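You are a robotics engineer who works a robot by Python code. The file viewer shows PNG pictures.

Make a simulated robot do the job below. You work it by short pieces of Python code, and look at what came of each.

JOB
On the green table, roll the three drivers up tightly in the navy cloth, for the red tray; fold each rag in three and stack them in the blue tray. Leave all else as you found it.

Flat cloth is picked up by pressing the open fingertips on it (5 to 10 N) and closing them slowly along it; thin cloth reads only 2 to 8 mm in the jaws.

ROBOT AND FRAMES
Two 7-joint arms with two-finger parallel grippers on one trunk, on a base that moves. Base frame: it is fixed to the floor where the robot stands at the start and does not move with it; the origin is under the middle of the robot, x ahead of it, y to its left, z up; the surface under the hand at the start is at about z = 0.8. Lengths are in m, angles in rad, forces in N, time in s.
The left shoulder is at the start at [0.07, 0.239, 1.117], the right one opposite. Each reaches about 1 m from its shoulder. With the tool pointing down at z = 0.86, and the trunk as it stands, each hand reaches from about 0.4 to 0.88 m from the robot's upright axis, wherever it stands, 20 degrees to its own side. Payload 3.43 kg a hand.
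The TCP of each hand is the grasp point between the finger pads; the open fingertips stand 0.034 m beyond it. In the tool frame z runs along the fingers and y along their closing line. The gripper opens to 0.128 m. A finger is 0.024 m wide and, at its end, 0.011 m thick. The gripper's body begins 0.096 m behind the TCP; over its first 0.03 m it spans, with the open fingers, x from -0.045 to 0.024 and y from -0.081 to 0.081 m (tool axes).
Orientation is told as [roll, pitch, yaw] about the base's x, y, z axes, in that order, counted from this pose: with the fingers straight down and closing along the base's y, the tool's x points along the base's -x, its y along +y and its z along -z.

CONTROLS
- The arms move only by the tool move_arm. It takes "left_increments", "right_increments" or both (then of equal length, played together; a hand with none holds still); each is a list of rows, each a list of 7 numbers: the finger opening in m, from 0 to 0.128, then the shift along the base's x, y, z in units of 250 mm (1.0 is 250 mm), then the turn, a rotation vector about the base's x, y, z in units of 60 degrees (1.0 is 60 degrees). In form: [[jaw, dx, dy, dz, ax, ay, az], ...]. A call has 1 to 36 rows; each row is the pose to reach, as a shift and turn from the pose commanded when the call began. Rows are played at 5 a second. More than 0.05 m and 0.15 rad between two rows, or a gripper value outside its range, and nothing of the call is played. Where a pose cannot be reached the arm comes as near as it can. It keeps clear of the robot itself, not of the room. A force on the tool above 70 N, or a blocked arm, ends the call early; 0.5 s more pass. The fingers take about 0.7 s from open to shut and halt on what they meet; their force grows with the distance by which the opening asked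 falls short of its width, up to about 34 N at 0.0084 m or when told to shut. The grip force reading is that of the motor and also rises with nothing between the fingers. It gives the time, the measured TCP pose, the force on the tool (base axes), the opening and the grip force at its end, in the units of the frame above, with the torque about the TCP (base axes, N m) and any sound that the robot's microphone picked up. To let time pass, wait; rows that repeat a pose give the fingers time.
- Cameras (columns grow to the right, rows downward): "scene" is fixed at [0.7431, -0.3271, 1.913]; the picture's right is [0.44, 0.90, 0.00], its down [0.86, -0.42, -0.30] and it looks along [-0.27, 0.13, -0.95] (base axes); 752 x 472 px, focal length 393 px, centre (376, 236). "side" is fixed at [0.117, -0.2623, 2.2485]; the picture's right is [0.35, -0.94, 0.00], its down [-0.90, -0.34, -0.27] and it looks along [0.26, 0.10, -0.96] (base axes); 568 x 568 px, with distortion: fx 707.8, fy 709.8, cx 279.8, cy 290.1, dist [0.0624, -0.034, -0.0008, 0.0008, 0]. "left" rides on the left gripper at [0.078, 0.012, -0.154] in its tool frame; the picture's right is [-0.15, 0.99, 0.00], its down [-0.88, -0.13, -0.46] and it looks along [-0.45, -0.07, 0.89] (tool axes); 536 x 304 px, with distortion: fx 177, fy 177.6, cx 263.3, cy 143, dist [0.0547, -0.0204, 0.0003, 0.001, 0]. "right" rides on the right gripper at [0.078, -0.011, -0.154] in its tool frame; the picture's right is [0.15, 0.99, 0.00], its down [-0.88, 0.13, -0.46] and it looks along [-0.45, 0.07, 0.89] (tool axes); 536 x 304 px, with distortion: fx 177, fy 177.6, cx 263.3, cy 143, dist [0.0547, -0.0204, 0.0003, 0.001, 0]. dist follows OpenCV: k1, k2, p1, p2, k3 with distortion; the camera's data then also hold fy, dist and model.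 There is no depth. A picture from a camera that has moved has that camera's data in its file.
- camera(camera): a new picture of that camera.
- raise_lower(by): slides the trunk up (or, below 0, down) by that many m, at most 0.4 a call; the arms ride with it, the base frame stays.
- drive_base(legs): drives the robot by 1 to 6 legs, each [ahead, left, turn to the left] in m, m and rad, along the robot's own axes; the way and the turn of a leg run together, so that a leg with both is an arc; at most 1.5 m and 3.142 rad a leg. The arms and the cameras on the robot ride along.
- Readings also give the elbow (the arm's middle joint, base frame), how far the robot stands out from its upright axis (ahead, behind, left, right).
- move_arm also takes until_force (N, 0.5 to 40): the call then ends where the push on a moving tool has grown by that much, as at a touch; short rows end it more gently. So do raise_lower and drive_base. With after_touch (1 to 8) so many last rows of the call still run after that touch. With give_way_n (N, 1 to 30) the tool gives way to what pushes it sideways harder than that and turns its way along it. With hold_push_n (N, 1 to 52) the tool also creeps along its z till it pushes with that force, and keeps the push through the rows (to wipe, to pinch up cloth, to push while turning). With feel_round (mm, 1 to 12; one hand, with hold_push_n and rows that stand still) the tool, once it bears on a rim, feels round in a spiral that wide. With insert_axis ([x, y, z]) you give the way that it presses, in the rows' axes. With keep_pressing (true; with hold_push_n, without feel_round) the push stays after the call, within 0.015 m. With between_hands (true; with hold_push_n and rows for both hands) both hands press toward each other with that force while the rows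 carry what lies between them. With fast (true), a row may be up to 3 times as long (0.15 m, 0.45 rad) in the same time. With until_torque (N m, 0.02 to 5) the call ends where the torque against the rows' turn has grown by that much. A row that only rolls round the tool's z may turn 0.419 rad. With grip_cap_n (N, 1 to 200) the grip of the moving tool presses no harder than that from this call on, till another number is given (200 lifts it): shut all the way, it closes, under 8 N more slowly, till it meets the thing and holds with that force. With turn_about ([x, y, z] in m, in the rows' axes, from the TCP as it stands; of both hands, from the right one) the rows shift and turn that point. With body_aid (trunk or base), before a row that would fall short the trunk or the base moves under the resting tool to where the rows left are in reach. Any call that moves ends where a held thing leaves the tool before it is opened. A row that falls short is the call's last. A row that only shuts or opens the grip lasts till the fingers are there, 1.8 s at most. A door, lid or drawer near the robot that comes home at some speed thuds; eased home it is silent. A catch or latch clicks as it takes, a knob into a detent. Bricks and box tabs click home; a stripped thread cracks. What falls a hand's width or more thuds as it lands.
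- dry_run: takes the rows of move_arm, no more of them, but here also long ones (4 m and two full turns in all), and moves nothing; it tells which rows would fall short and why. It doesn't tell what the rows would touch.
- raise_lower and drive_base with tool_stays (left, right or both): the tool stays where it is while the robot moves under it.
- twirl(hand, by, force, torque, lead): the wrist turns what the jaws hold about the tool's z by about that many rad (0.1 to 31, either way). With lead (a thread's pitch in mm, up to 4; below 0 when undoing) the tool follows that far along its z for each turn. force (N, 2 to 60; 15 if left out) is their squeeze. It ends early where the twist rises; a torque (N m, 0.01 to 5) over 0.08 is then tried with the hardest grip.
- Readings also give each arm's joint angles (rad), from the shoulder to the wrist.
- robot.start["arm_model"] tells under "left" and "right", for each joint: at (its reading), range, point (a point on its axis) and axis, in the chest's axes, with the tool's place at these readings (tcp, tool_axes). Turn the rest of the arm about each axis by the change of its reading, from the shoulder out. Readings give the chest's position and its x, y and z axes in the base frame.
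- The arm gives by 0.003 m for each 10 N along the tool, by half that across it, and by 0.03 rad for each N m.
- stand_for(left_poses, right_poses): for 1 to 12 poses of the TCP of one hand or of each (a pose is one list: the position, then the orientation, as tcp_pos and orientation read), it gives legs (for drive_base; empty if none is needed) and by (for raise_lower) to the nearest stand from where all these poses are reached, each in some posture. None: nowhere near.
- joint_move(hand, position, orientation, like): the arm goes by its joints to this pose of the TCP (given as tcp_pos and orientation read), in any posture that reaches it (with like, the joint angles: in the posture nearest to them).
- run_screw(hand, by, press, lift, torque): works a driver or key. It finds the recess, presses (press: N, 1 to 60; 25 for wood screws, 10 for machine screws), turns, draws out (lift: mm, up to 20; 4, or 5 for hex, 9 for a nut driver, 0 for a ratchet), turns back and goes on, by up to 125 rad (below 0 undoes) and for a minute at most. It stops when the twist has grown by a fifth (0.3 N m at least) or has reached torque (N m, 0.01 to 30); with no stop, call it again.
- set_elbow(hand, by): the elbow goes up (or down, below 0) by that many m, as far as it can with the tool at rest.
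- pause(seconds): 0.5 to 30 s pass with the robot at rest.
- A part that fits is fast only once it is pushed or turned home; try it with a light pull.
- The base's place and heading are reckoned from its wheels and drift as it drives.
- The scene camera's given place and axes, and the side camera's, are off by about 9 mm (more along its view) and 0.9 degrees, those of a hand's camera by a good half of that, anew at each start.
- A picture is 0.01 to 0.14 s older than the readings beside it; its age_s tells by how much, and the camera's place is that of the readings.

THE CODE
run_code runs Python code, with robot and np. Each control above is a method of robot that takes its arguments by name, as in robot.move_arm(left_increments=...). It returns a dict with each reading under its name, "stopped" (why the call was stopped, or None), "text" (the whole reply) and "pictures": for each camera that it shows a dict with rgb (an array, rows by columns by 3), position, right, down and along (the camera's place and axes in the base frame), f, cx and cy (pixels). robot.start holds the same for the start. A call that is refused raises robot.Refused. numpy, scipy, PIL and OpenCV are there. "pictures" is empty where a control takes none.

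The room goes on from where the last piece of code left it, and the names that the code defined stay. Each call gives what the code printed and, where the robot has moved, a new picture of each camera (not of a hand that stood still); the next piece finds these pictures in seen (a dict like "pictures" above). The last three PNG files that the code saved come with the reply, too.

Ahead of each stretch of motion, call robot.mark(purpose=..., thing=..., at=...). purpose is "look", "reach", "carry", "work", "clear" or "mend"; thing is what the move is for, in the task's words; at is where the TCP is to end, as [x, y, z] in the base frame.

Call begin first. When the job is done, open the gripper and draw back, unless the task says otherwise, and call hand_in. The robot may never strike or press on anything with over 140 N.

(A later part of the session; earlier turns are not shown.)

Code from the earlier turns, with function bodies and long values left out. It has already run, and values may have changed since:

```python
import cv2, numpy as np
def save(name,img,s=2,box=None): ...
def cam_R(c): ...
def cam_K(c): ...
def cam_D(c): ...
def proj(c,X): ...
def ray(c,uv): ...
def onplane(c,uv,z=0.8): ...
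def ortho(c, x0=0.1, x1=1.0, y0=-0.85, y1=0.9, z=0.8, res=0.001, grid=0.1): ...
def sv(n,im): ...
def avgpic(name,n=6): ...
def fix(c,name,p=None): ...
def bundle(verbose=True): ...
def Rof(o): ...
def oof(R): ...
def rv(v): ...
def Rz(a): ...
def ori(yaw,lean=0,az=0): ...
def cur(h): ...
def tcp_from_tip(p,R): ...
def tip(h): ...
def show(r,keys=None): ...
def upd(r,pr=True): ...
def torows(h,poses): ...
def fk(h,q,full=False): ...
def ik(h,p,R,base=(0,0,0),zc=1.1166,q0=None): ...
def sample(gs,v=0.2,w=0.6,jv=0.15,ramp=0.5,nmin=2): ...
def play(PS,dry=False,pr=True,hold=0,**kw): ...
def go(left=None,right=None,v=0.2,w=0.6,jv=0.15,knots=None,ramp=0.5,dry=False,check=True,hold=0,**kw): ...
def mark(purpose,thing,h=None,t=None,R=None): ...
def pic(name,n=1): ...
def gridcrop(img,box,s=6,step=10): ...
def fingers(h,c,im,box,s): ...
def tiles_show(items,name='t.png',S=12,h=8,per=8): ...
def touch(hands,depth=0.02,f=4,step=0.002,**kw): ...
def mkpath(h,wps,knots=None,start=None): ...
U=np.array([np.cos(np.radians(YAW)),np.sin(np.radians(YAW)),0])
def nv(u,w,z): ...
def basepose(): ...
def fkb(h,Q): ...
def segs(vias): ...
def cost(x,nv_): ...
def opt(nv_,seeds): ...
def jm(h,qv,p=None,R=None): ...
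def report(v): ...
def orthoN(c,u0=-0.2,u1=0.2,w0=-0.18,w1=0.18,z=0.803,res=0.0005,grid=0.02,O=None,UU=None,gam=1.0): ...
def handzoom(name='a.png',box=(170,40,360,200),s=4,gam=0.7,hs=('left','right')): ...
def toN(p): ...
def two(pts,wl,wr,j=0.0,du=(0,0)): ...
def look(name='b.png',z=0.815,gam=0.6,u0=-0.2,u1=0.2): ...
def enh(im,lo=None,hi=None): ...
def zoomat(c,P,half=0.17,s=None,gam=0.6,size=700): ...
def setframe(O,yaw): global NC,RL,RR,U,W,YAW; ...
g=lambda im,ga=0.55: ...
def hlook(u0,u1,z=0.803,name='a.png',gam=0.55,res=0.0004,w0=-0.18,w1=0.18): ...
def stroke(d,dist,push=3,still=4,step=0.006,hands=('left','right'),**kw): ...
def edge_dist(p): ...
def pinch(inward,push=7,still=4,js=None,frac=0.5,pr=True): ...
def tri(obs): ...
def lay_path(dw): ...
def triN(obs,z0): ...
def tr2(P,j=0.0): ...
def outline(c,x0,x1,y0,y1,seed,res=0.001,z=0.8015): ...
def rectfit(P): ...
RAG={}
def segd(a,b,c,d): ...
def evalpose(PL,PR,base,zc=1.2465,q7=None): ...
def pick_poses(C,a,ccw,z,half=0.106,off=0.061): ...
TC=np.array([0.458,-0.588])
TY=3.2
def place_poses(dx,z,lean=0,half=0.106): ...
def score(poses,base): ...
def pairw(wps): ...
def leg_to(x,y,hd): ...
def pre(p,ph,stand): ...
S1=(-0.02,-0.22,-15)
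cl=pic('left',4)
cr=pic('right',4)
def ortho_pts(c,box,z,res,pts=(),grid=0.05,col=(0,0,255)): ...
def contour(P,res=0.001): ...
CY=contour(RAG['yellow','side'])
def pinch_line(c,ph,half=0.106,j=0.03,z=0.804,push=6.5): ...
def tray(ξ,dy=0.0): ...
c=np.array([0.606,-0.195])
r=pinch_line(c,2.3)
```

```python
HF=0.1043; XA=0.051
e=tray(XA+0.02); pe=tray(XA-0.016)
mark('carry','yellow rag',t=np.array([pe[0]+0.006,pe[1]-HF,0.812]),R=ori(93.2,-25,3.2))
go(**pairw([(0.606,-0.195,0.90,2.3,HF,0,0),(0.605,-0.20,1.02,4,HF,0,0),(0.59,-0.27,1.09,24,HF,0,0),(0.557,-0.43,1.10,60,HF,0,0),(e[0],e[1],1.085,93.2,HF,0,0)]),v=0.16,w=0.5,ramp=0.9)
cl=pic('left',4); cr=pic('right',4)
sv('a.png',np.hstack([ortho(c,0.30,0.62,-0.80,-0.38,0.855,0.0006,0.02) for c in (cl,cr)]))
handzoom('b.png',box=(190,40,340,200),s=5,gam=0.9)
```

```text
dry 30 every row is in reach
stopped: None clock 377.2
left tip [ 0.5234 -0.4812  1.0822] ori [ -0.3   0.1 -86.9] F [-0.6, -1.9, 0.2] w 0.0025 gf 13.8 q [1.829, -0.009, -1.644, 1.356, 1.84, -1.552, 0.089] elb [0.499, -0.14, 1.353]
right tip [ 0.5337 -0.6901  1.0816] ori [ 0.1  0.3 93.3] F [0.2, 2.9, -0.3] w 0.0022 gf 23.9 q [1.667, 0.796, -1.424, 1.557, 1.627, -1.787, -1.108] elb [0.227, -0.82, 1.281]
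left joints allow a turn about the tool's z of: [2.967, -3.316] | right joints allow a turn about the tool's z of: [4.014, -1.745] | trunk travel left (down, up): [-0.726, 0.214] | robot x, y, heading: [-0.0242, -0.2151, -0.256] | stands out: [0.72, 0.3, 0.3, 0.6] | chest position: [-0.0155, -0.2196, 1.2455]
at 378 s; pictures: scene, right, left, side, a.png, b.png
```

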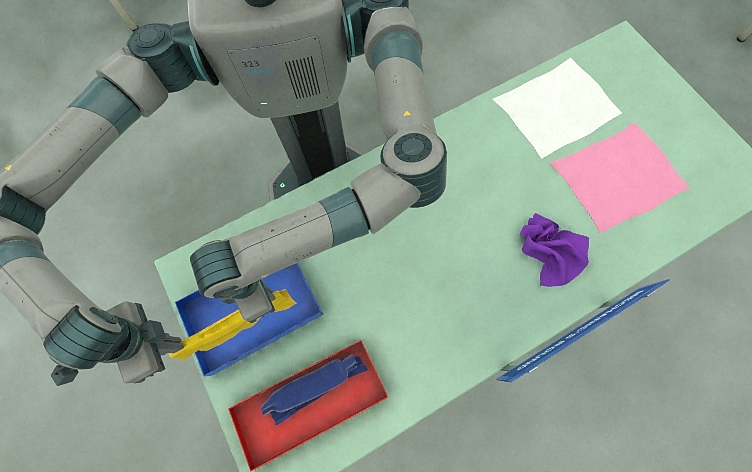

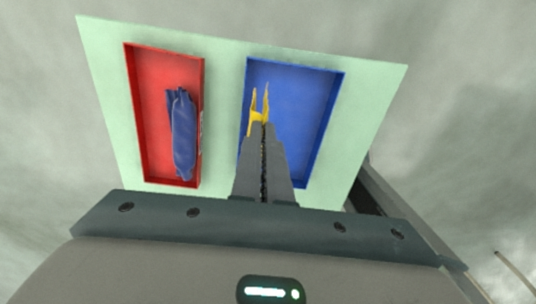

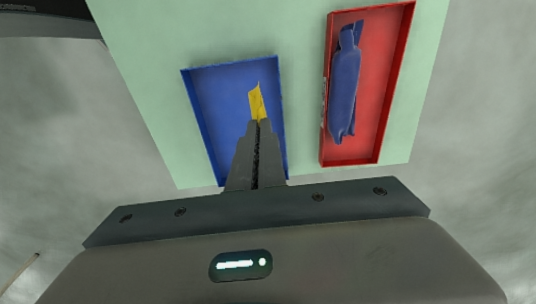

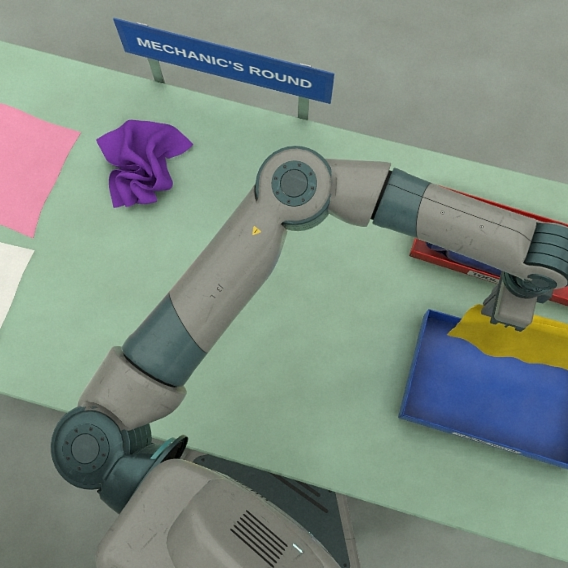

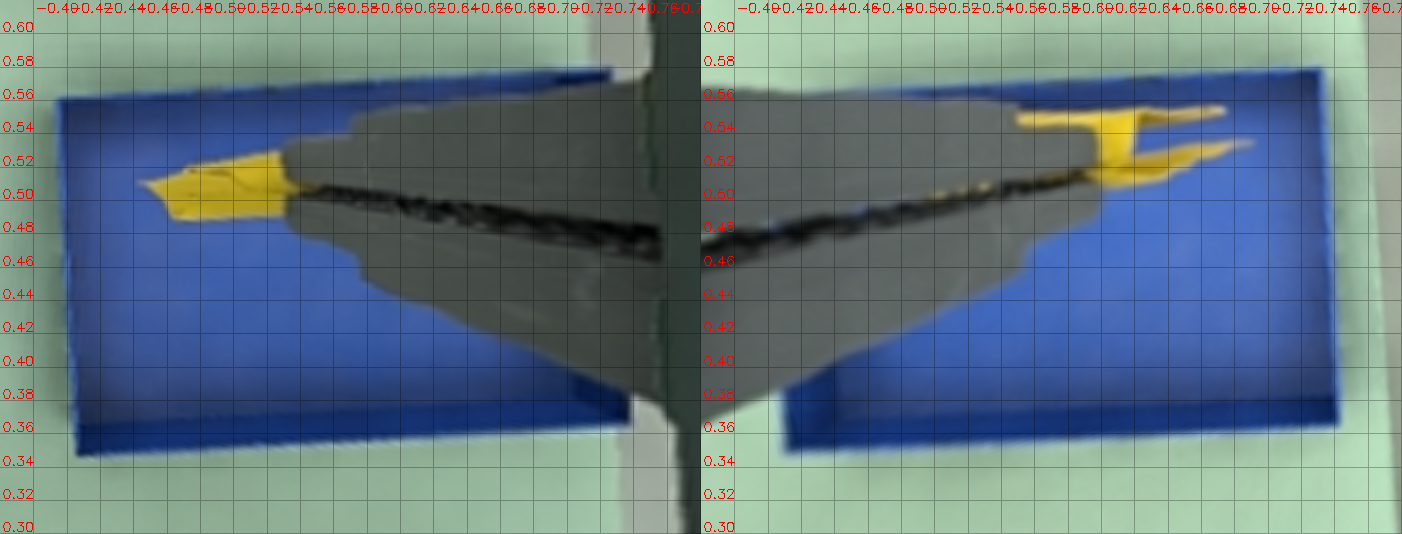

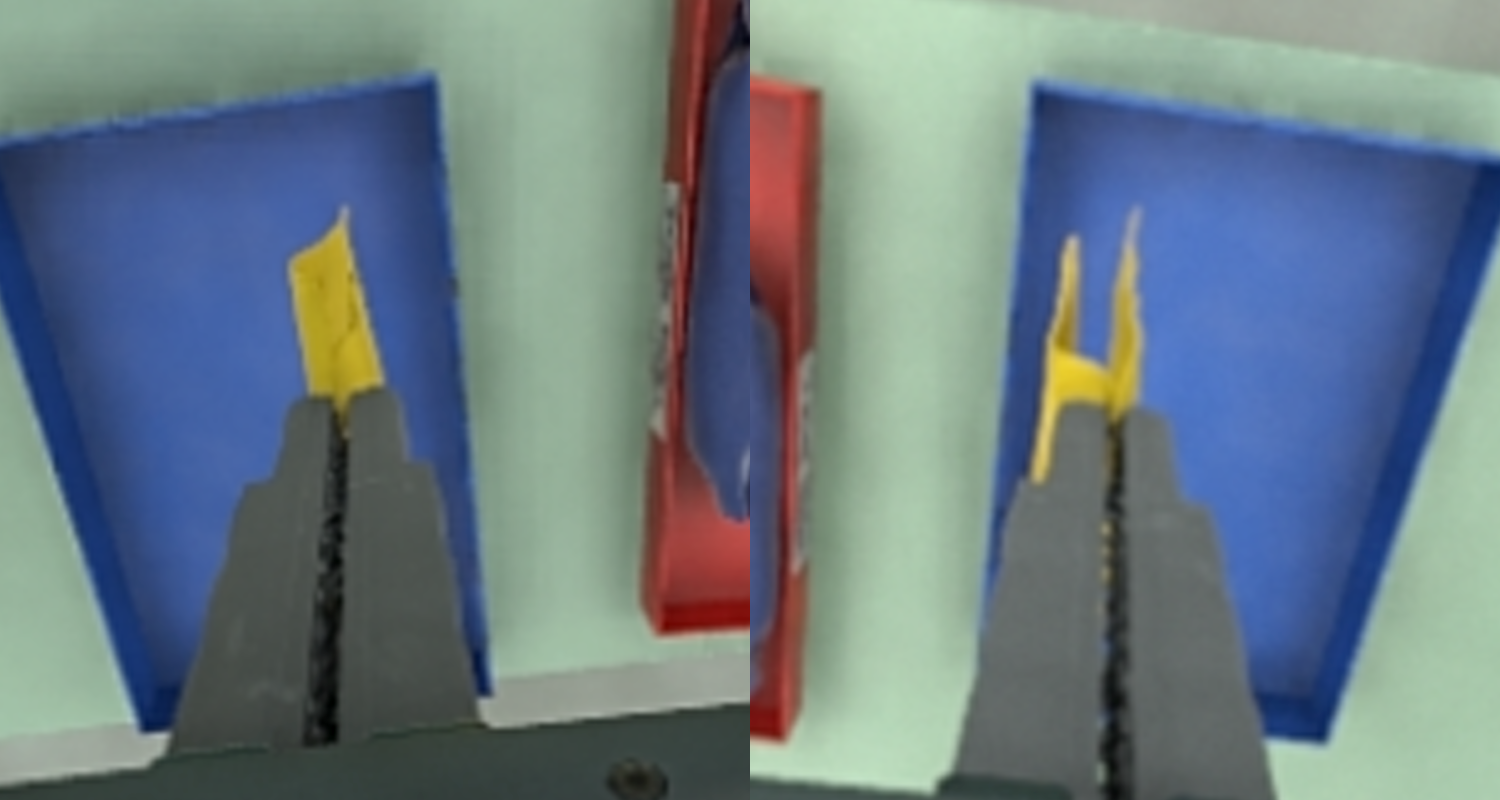

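```python
TC=np.array([0.463,-0.5885]); TY=3.1
def lay1(z0,ell=0.209,hf=None,dy=0.0,xa=None):
    hf=hf or HF; xa=XA if xa is None else xa
    P=[(-0.018,ell+0.026),(0.001,ell),(0.06,ell-0.05),(0.113,ell-0.101)]
    return pairw([(*tray(xa-x,dy),z0+h,90+TY,hf,0,0) for x,h in P])
def lay2(z0,hf=None,dy=0.0,xa=None,xe=0.016,lean=-25):
    hf=hf or HF; xa=XA if xa is None else xa
    P=[(0.107,0.091,0),(0.062,0.049,lean*0.45),(0.032,0.022,lean*0.85),(xe,0.0115,lean)]
    return pairw([(*tray(xa-x,dy),z0+h,90+TY,hf,le,0) for x,h,le in P])
mark('work','yellow rag',t=np.array([pe[0]+0.006,pe[1]-HF,0.812]),R=ori(93.2,-25,3.2))
go(**lay1(0.803),v=0.08)
cl=pic('left',4); cr=pic('right',4); cs=pic('scene',4); cd=pic('side',4)
sv('a.png',np.hstack([ortho(c,0.32,0.60,-0.78,-0.40,0.804,0.0006,0.02) for c in (cl,cr)]))
sv('b.png',np.hstack([ortho(c,0.32,0.60,-0.78,-0.40,0.804,0.0006,0.02) for c in (cs,cd)]))
```

```text
dry 17 every row is in reach
stopped: None clock 381.5
left tip [ 0.3952 -0.4878  0.9114] ori [  0.1  -0.2 -86.9] F [-0.7, -1.8, -0.2] w 0.0025 gf 13.8 q [1.649, -0.089, -1.82, 1.684, 1.613, -1.304, 0.494] elb [0.499, -0.175, 1.27]
right tip [ 0.4068 -0.696   0.9105] ori [-0.3 -0.2 93.1] F [0.0, 2.5, 0.5] w 0.0022 gf 24.7 q [1.381, 1.082, -1.497, 1.993, 1.447, -1.515, -0.965] elb [0.116, -0.873, 1.204]
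left joints allow a turn about the tool's z of: [3.491, -2.443] | right joints allow a turn about the tool's z of: [4.014, -1.92] | trunk travel left (down, up): [-0.726, 0.214] | robot x, y, heading: [-0.0242, -0.2151, -0.256] | stands out: [0.6, 0.3, 0.3, 0.68] | chest position: [-0.0166, -0.22, 1.2448]
at 382 s; pictures: scene, right, left, side, a.png, b.png
```

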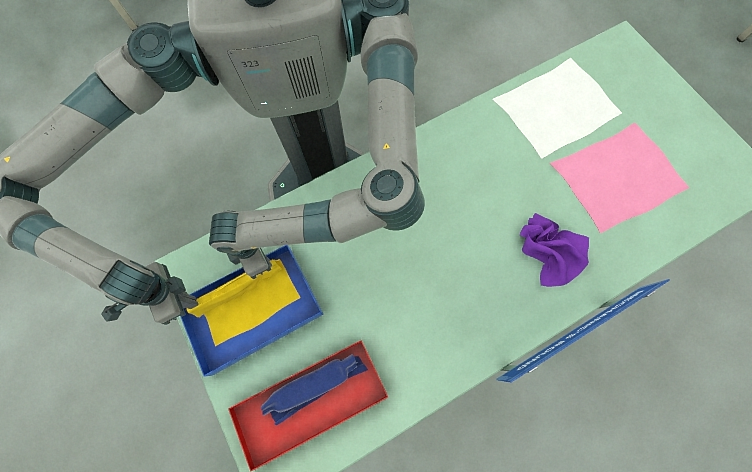

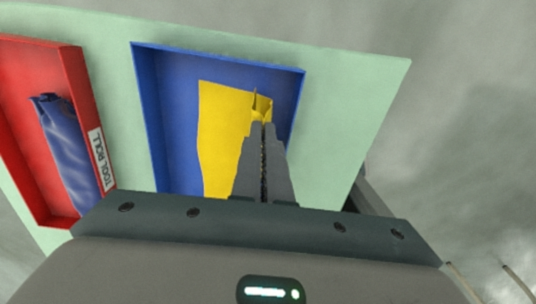

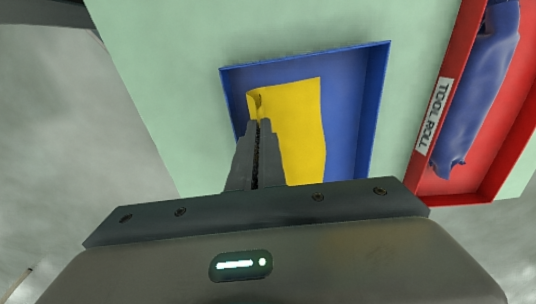

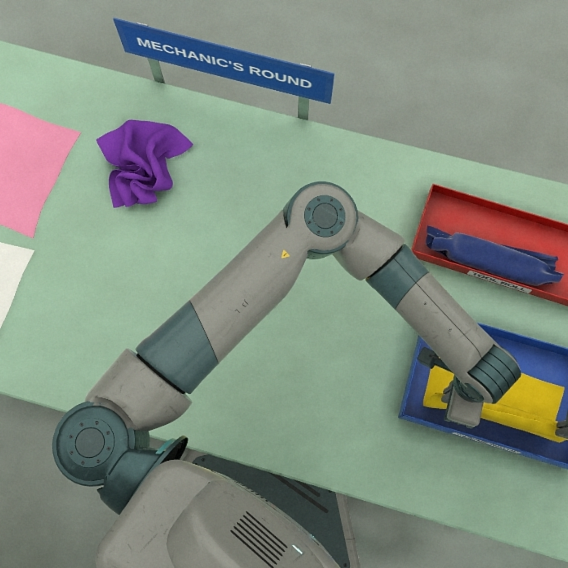

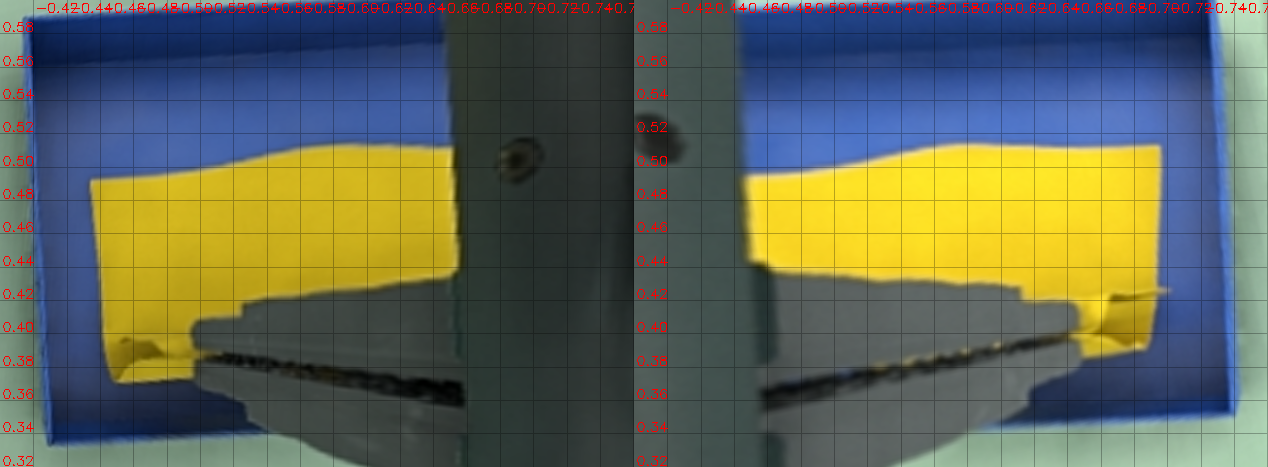

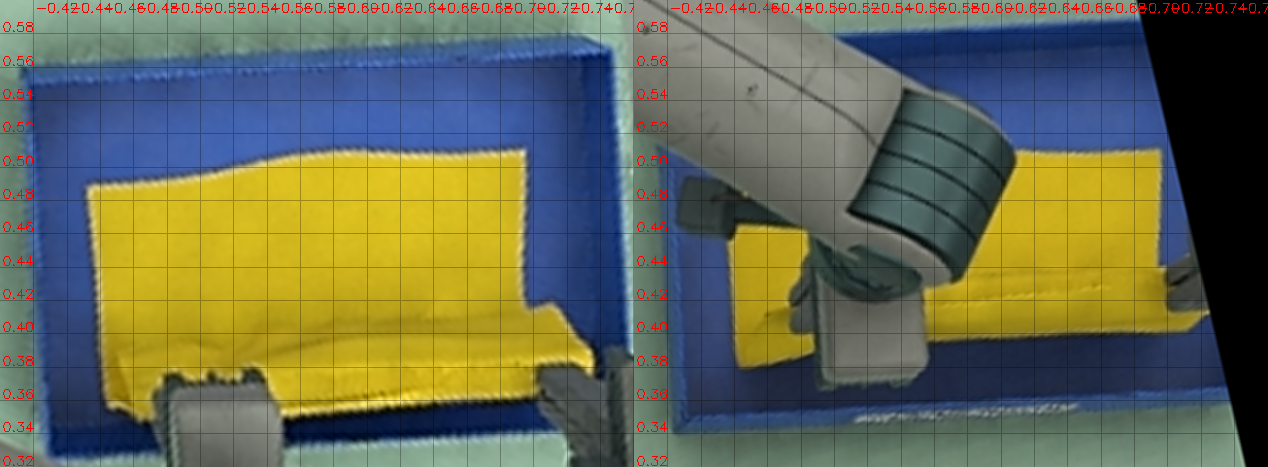

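```python
def lay2(z0,hf=None,dy=0.0,xa=None,xe=0.015,lean=-25,x0=0.113):
    hf=hf or HF; xa=XA if xa is None else xa
    P=[(x0,0.090,0),(x0-0.018,0.068,lean*0.15),(0.062,0.042,lean*0.5),(0.032,0.02,lean*0.88),(xe,0.012,lean)]
    return pairw([(*tray(xa-x,dy),z0+h,90+TY,hf,le,0) for x,h,le in P])
go(**lay2(0.803,xa=0.045),v=0.07,w=0.35)
cl=pic('left',4); cr=pic('right',4); cs=pic('scene',4); cd=pic('side',4)
sv('a.png',np.hstack([ortho(c,0.32,0.60,-0.78,-0.40,0.806,0.0006,0.02) for c in (cl,cr)]))
sv('b.png',np.hstack([ortho(c,0.32,0.60,-0.78,-0.40,0.806,0.0006,0.02) for c in (cs,cd)]))
```

```text
dry 14 every row is in reach
stopped: None clock 386.2
left tip [ 0.4884 -0.4806  0.8149] ori [-24.8   0.2 -86.8] F [-0.1, -1.9, 0.2] w 0.0025 gf 14.5 q [1.36, -0.063, -1.747, 1.005, 1.904, -1.412, -0.255] elb [0.494, -0.162, 1.15]
right tip [ 0.4993 -0.6891  0.8155] ori [25.   0.3 92.8] F [0.3, 1.9, 0.0] w 0.0022 gf 24.1 q [1.325, 0.574, -1.616, 1.14, 1.567, -1.738, -1.29] elb [0.29, -0.755, 1.151]
left joints allow a turn about the tool's z of: [2.618, -3.491] | right joints allow a turn about the tool's z of: [4.189, -1.571] | trunk travel left (down, up): [-0.726, 0.214] | robot x, y, heading: [-0.0242, -0.2151, -0.256] | stands out: [0.8, 0.3, 0.3, 0.52] | chest position: [-0.0151, -0.2194, 1.2446]
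at 386 s; pictures: scene, right, left, side, a.png, b.png
```

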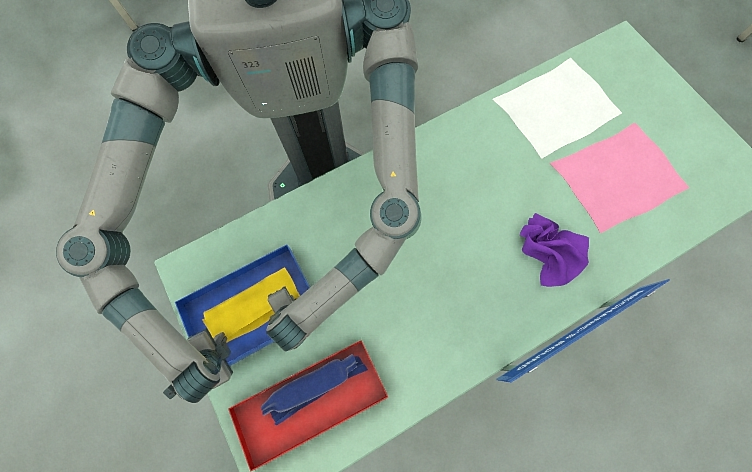

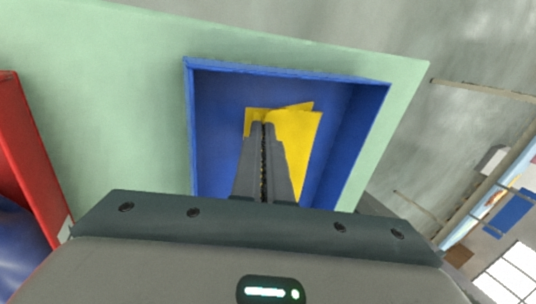

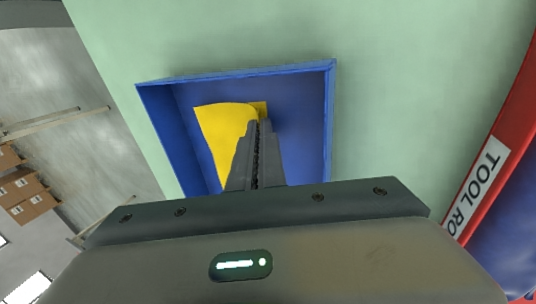

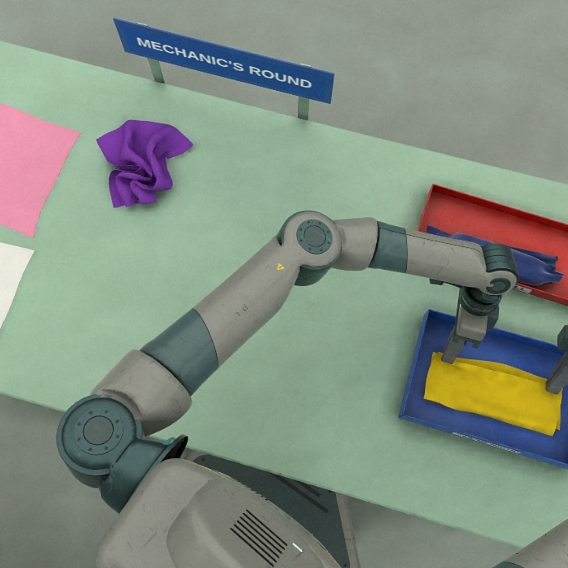

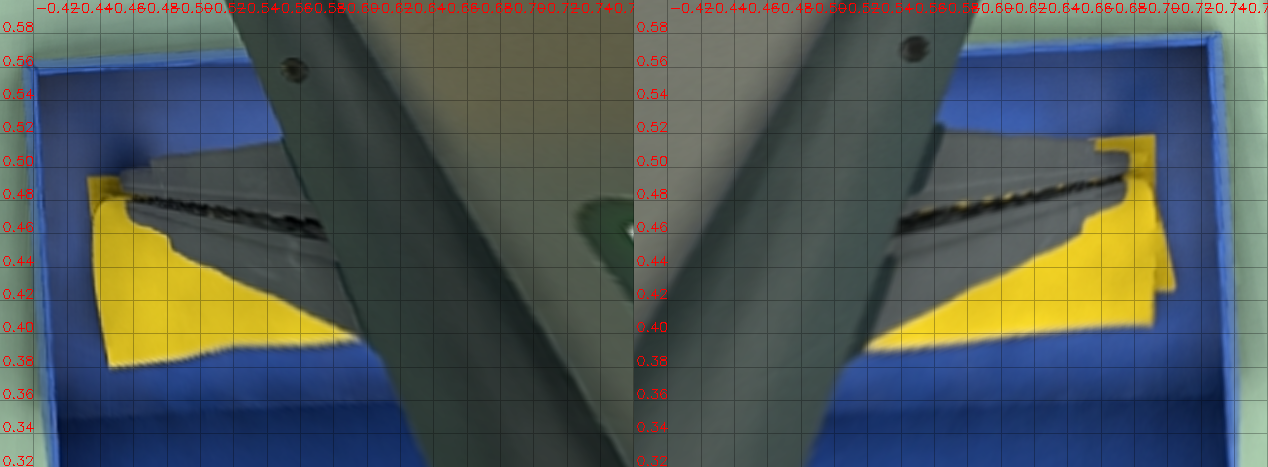

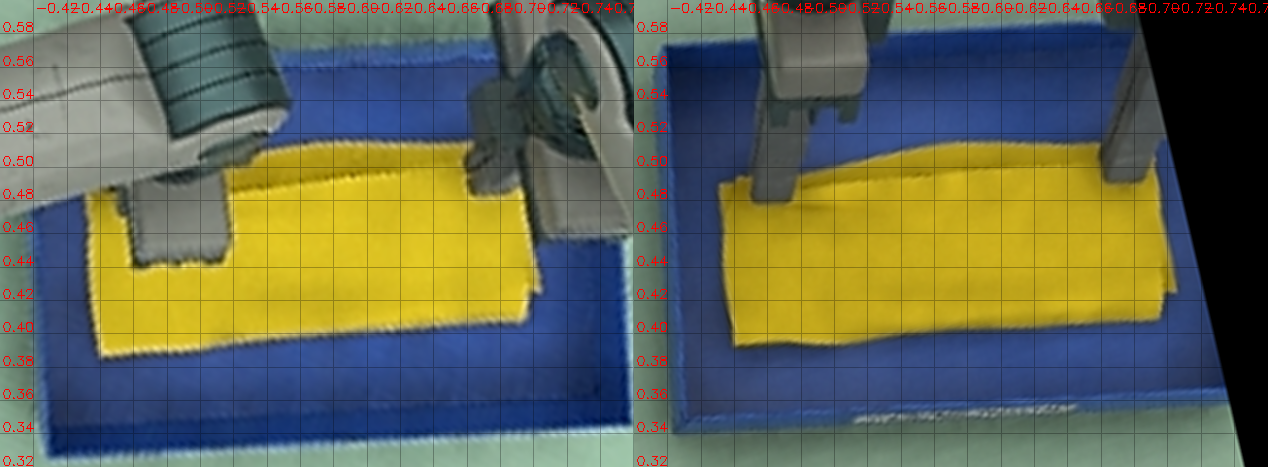

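```python
def release(z0,xa,name,hf=None,dy=0.0,xe=0.015,lean=-25):
    hf=hf or HF
    w=pairw([(*tray(xa-xe+0.002,dy),z0+0.0135,90+TY,hf,lean,0.018)])
    p=w['right'][0]; mark('clear',name,t=p[0]+np.array([0.02,0,0.1]),R=p[1])
    play({h:[(tcp_from_tip(x[0][0],x[0][1]),x[0][1],0.018)]*2 for h,x in w.items()},pr=False)
    return [(*tray(xa+0.008,dy),z0+0.032,90+TY,hf,lean,0.02),(*tray(xa+0.012,dy),z0+0.085,90+TY,hf,lean*0.6,0.026)]
up=release(0.803,0.045,'yellow rag')
go(**pairw(up+[(0.48,-0.50,0.93,95,0.106,0,0.03)]),v=0.15)
cl=pic('left',4); cr=pic('right',4); cs=pic('scene',4); cd=pic('side',4)
sv('a.png',np.hstack([ortho(c,0.32,0.60,-0.78,-0.40,0.807,0.0006,0.02) for c in (cs,cr)]))
```

```text
dry 10 every row is in reach
stopped: None clock 389.6
left tip [ 0.4708 -0.3944  0.9295] ori [ -0.2  -0.2 -85. ] F [-0.4, 0.2, 0.2] w 0.0305 gf 0.0 q [1.691, 0.166, -1.834, 1.799, 1.63, -1.302, 0.38] elb [0.529, -0.0689, 1.288]
right tip [ 0.4885 -0.6058  0.9297] ori [ 0.5  0.  95. ] F [0.7, -0.3, 0.1] w 0.0305 gf 0.0 q [1.457, 0.798, -1.525, 1.847, 1.485, -1.564, -0.862] elb [0.227, -0.82, 1.21]
left joints allow a turn about the tool's z of: [3.316, -2.618] | right joints allow a turn about the tool's z of: [3.84, -2.094] | trunk travel left (down, up): [-0.726, 0.214] | robot x, y, heading: [-0.0242, -0.2151, -0.256] | stands out: [0.66, 0.3, 0.34, 0.6] | chest position: [-0.0157, -0.2192, 1.2446]
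at 390 s; pictures: scene, right, left, side, a.png
```

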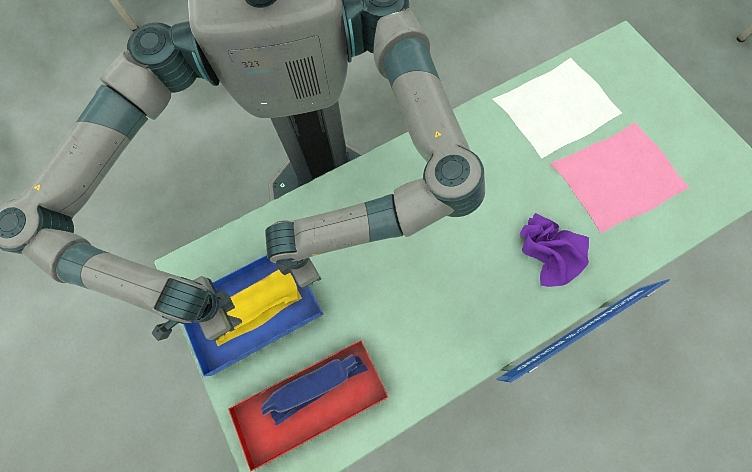

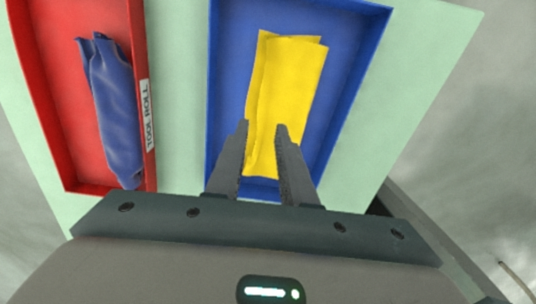

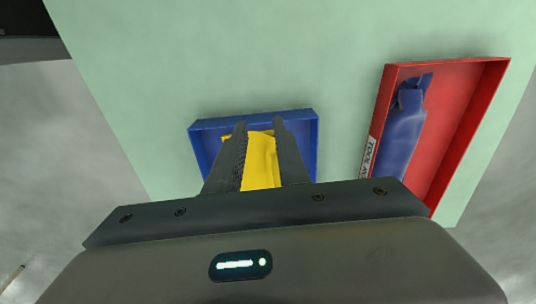

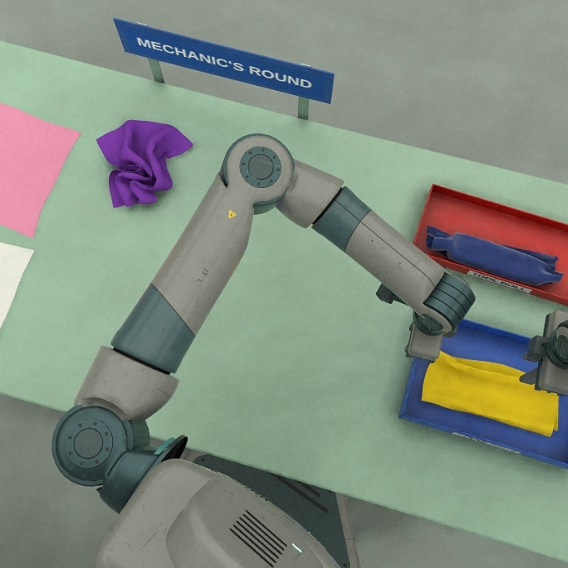

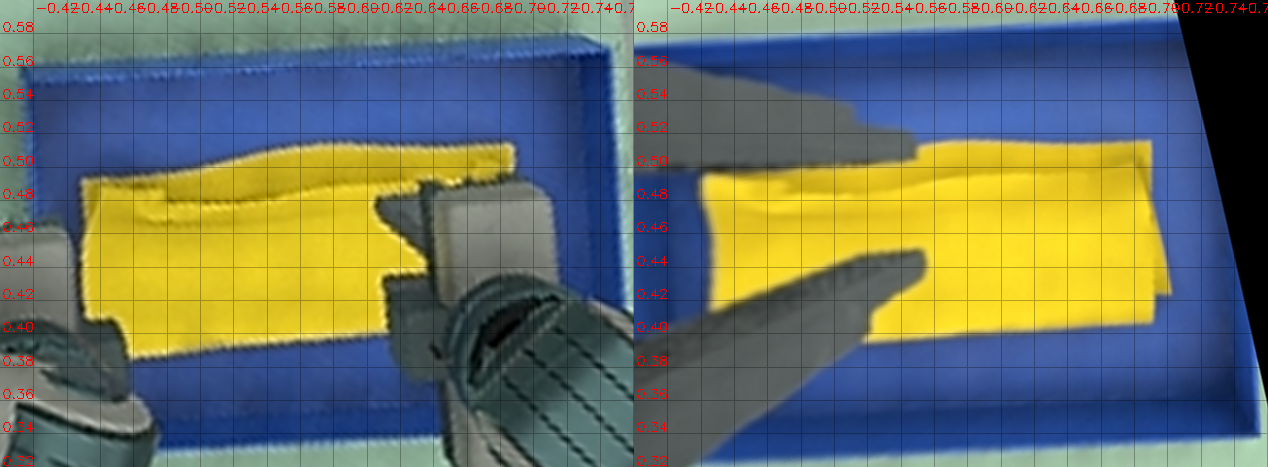

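```python
def zc(c,box,s,sat=True):
    im=c['rgb'][box[1]:box[3],box[0]:box[2]].astype(float); im=cv2.resize(im,None,fx=s,fy=s,interpolation=cv2.INTER_CUBIC); return np.clip(im,0,255).astype(np.uint8)
def stretch(im,ch=1,lo=130,hi=255):
    v=np.clip((im[...,ch].astype(float)-lo)/(hi-lo),0,1)*255; return np.dstack([v]*3).astype(np.uint8)
cr=pic('right',10); cd=pic('side',10); cs=pic('scene',10); cl=pic('left',10)
A=zc(cr,(230,20,340,190),5); B=zc(cd,(410,330,568,450),7); C_=zc(cs,(195,255,315,355),8)
H=850
pad=lambda im: np.pad(im,((0,max(0,H-im.shape[0])),(0,0),(0,0)))[:H]
sv('a.png',np.hstack([pad(stretch(A,1,150,255)),pad(stretch(B,1,120,210))]))
sv('b.png',np.hstack([pad(stretch(C_,1,130,235)),pad(stretch(zc(cl,(215,110,300,195),10),1,120,220))]))
```

```text
at 390 s; pictures: a.png, b.png
```

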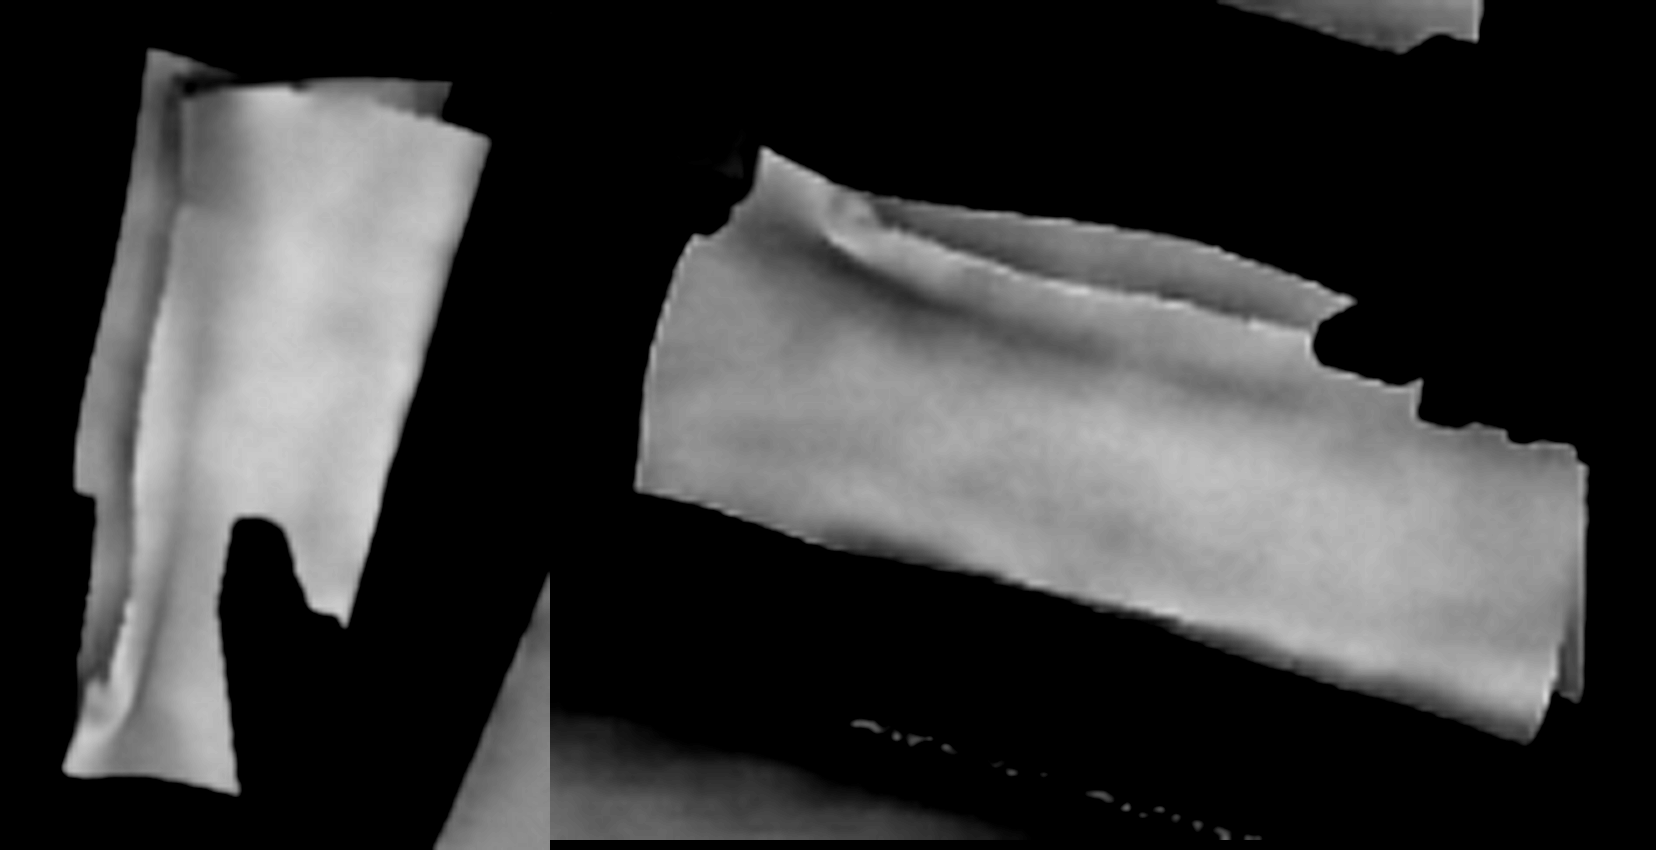

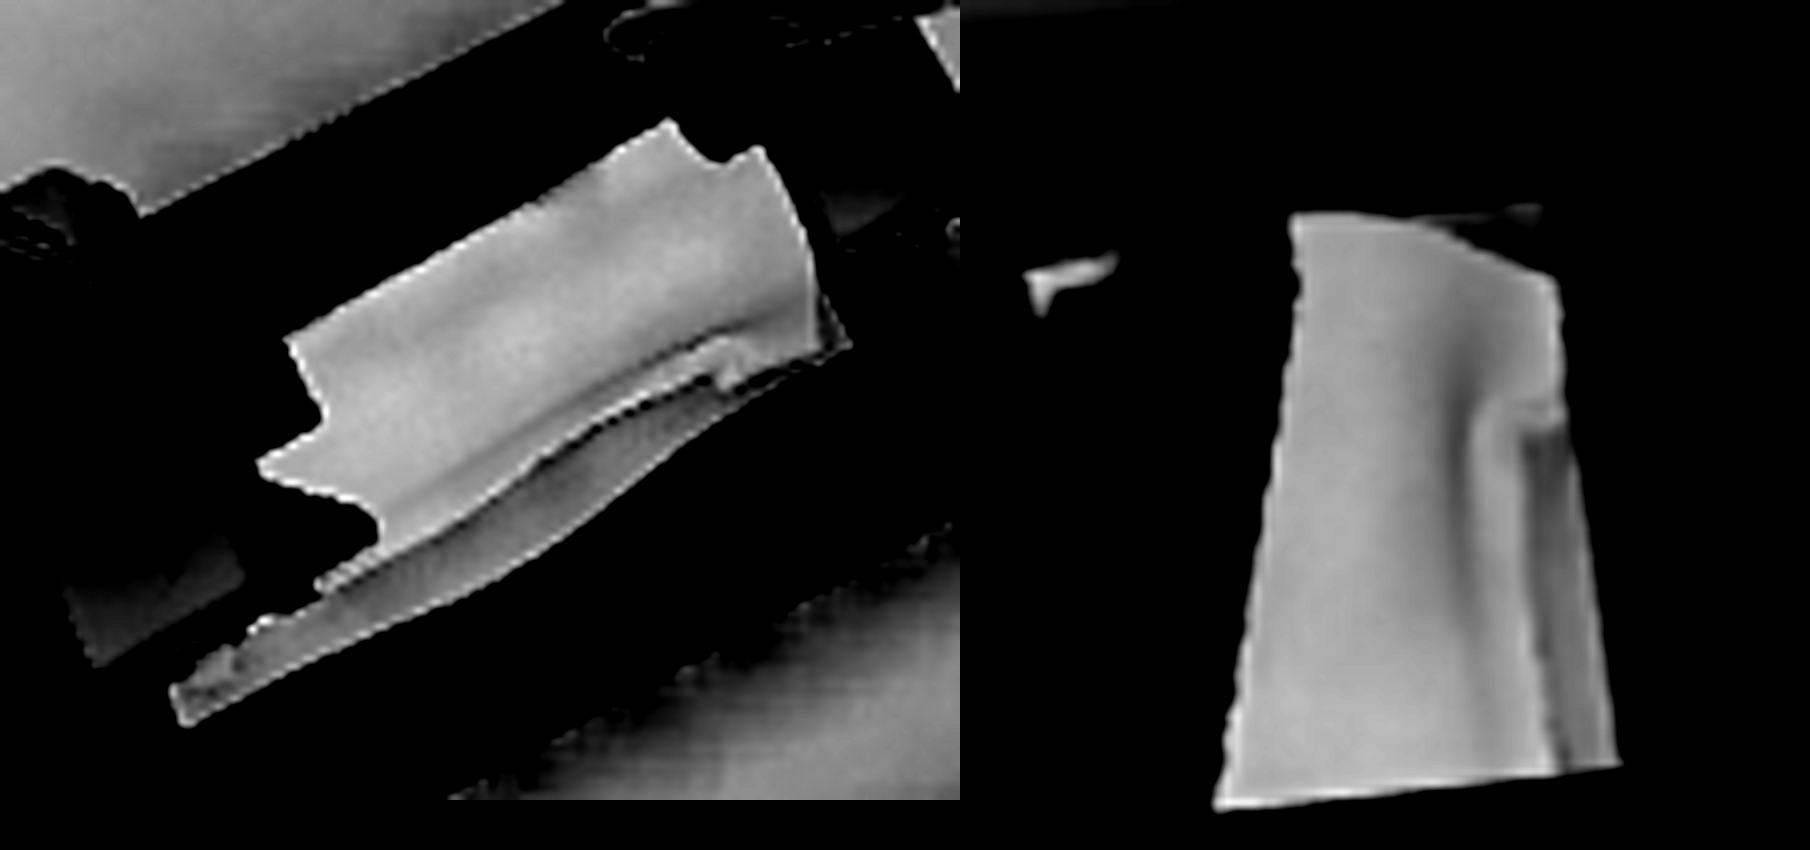

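```python
ims=[stretch(ortho(c,0.37,0.54,-0.74,-0.44,0.805,0.0004,0),1,lo,hi) for c,lo,hi in ((cs,110,235),(cd,100,210),(cr,130,255),(cl,100,220))]
for im in ims:
    for x in np.arange(0.38,0.54,0.02):
        k=int(round((0.54-x)/0.0004)); im[k,::6]=(255,0,0); cv2.putText(im,'%.2f'%x,(2,k),0,0.4,(255,0,0),1)
    for y in np.arange(-0.72,-0.44,0.04):
        k=int(round((-0.44-y)/0.0004)); im[::6,k]=(255,0,0); cv2.putText(im,'%.2f'%y,(k,12),0,0.4,(255,0,0),1)
sv('a.png',np.vstack([np.hstack(ims[:2]),np.hstack(ims[2:])]))
print([np.round(c['position'],3) for c in (cs,cd,cr,cl)])
```

```text
[array([ 0.744, -0.324,  1.924]), array([ 0.124, -0.259,  2.23 ]), array([ 0.507, -0.686,  1.12 ]), array([ 0.479, -0.315,  1.125])]
at 390 s; pictures: a.png
```

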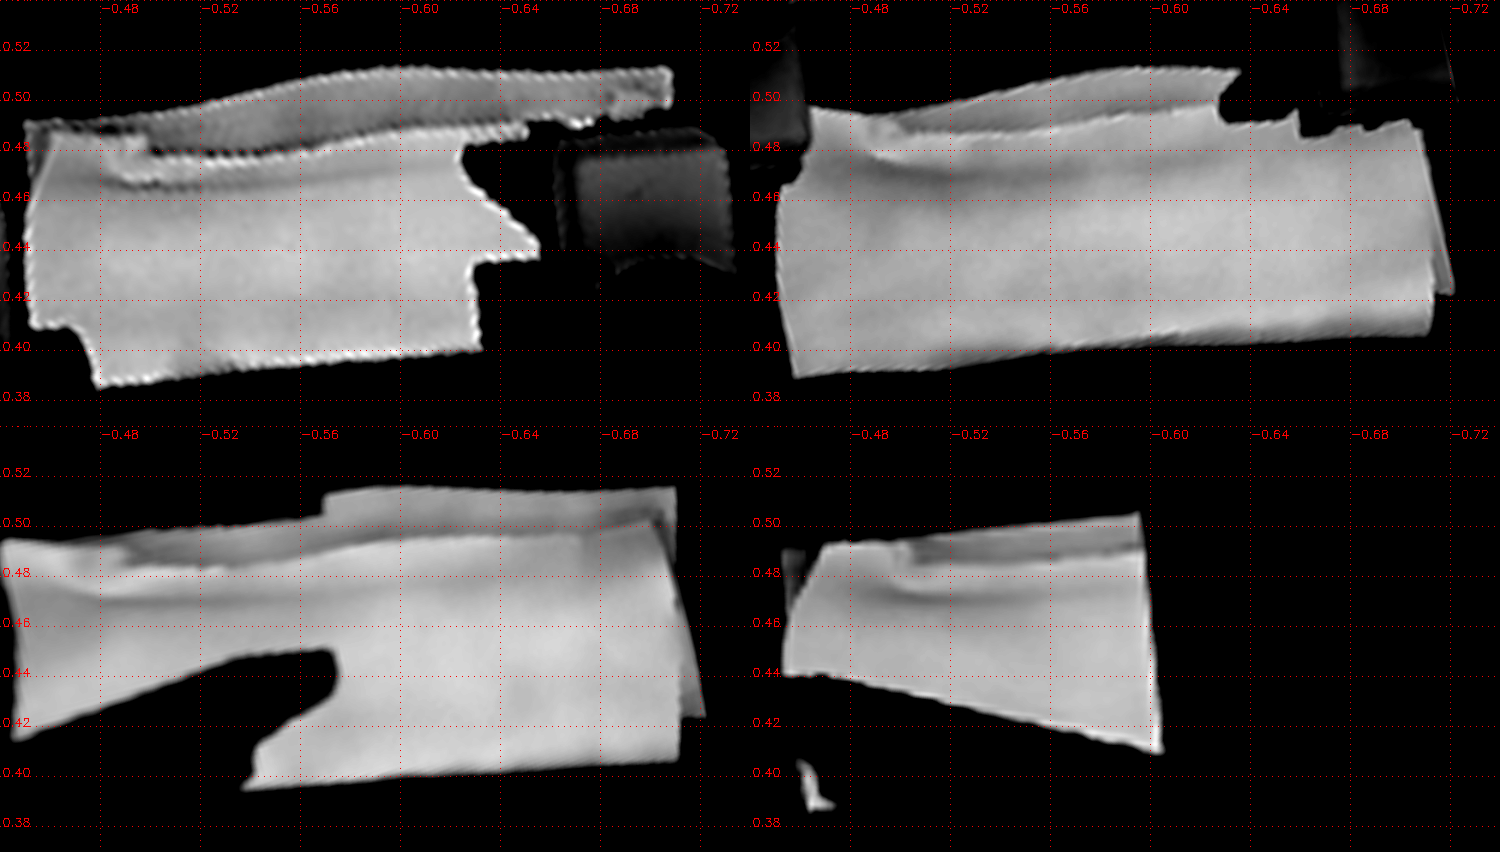

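```python
pe=tray(0.031)
mark('work','yellow rag',t=np.array([pe[0]+0.004,pe[1]-0.078,0.807]),R=ori(93.1))
go(**pairw([(*tray(-0.002,0.012),0.875,93.1,0.085,0,0.0),(*tray(0.003),0.832,93.1,0.079,0,0.0),(*tray(0.017),0.82,93.1,0.079,0,0.0),(*tray(0.031),0.8105,93.1,0.079,0,0.0)]),v=0.1,pr=False)
PS={h:[cur(h)]*5 for h in ('left','right')}
r=play(PS,hold_push_n=6)
go(**pairw([(*tray(0.031),0.84,93.1,0.079,0,0.0),(*tray(0.02,0.05),0.90,95,0.095,0,0.02),(0.47,-0.45,0.93,98,0.106,0,0.03)]),v=0.15)
def stackview(name='a.png',z=0.805,cams=('scene','side','right','left'),ch=1,rng=None):
    ims=[]
    for n in cams:
        im=ortho(pic(n,6),0.36,0.56,-0.75,-0.43,z,0.00045,0)
        if rng: im=stretch(im,ch,*rng[n])
        im=np.ascontiguousarray(im)
        for x in np.arange(0.38,0.56,0.02):
            k=int(round((0.56-x)/0.00045)); im[k,::6]=(255,0,0); cv2.putText(im,'%.2f'%x,(2,k),0,0.4,(255,0,0),1)
        for y in np.arange(-0.72,-0.43,0.04):
            k=int(round((-0.43-y)/0.00045)); im[::6,k]=(255,0,0); cv2.putText(im,'%.2f'%y,(k,12),0,0.4,(255,0,0),1)
        ims.append(im)
    sv(name,np.vstack([np.hstack(ims[:2]),np.hstack(ims[2:])]) if len(ims)==4 else np.hstack(ims))
stackview(rng=dict(scene=(110,235),side=(100,210),right=(130,255),left=(100,220)))
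```

```text
dry 13 every row is in reach
stopped: None clock 393.9
left tip [ 0.4894 -0.5076  0.8075] ori [  0.    0.2 -87. ] F [-2.0, 1.3, 7.9] w 0.0 gf 25.9 q [1.47, -0.124, -1.909, 1.292, 1.559, -1.23, 0.168] elb [0.491, -0.187, 1.193]
right tip [ 0.4982 -0.6657  0.8075] ori [-0.2  0.1 92.9] F [-1.0, -0.6, 6.9] w 0.0 gf 26.1 q [1.283, 0.824, -1.587, 1.66, 1.346, -1.361, -1.012] elb [0.207, -0.824, 1.156]
left joints allow a turn about the tool's z of: [3.142, -2.793] | right joints allow a turn about the tool's z of: [4.014, -1.92] | trunk travel left (down, up): [-0.726, 0.214] | robot x, y, heading: [-0.0242, -0.2151, -0.256] | stands out: [0.68, 0.3, 0.3, 0.61] | chest position: [-0.0173, -0.219, 1.2458]
dry 11 every row is in reach
stopped: None clock 396.7
left tip [ 0.4554 -0.3454  0.9282] ori [  0.1  -0.1 -81.9] F [-0.9, -0.4, 0.4] w 0.0297 gf 0.0 q [1.693, 0.265, -1.845, 1.962, 1.583, -1.302, 0.501] elb [0.533, -0.027, 1.289]
right tip [ 0.4846 -0.5548  0.9272] ori [ 0.3 -0.2 98.1] F [0.1, 0.1, 0.2] w 0.0302 gf 0.0 q [1.44, 0.724, -1.517, 1.901, 1.468, -1.573, -0.791] elb [0.252, -0.801, 1.203]
left joints allow a turn about the tool's z of: [3.491, -2.443] | right joints allow a turn about the tool's z of: [3.84, -2.094] | trunk travel left (down, up): [-0.726, 0.214] | robot x, y, heading: [-0.0242, -0.2152, -0.256] | stands out: [0.64, 0.3, 0.39, 0.57] | chest position: [-0.0158, -0.2188, 1.2458]
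at 397 s; pictures: scene, right, left, side, a.png
```

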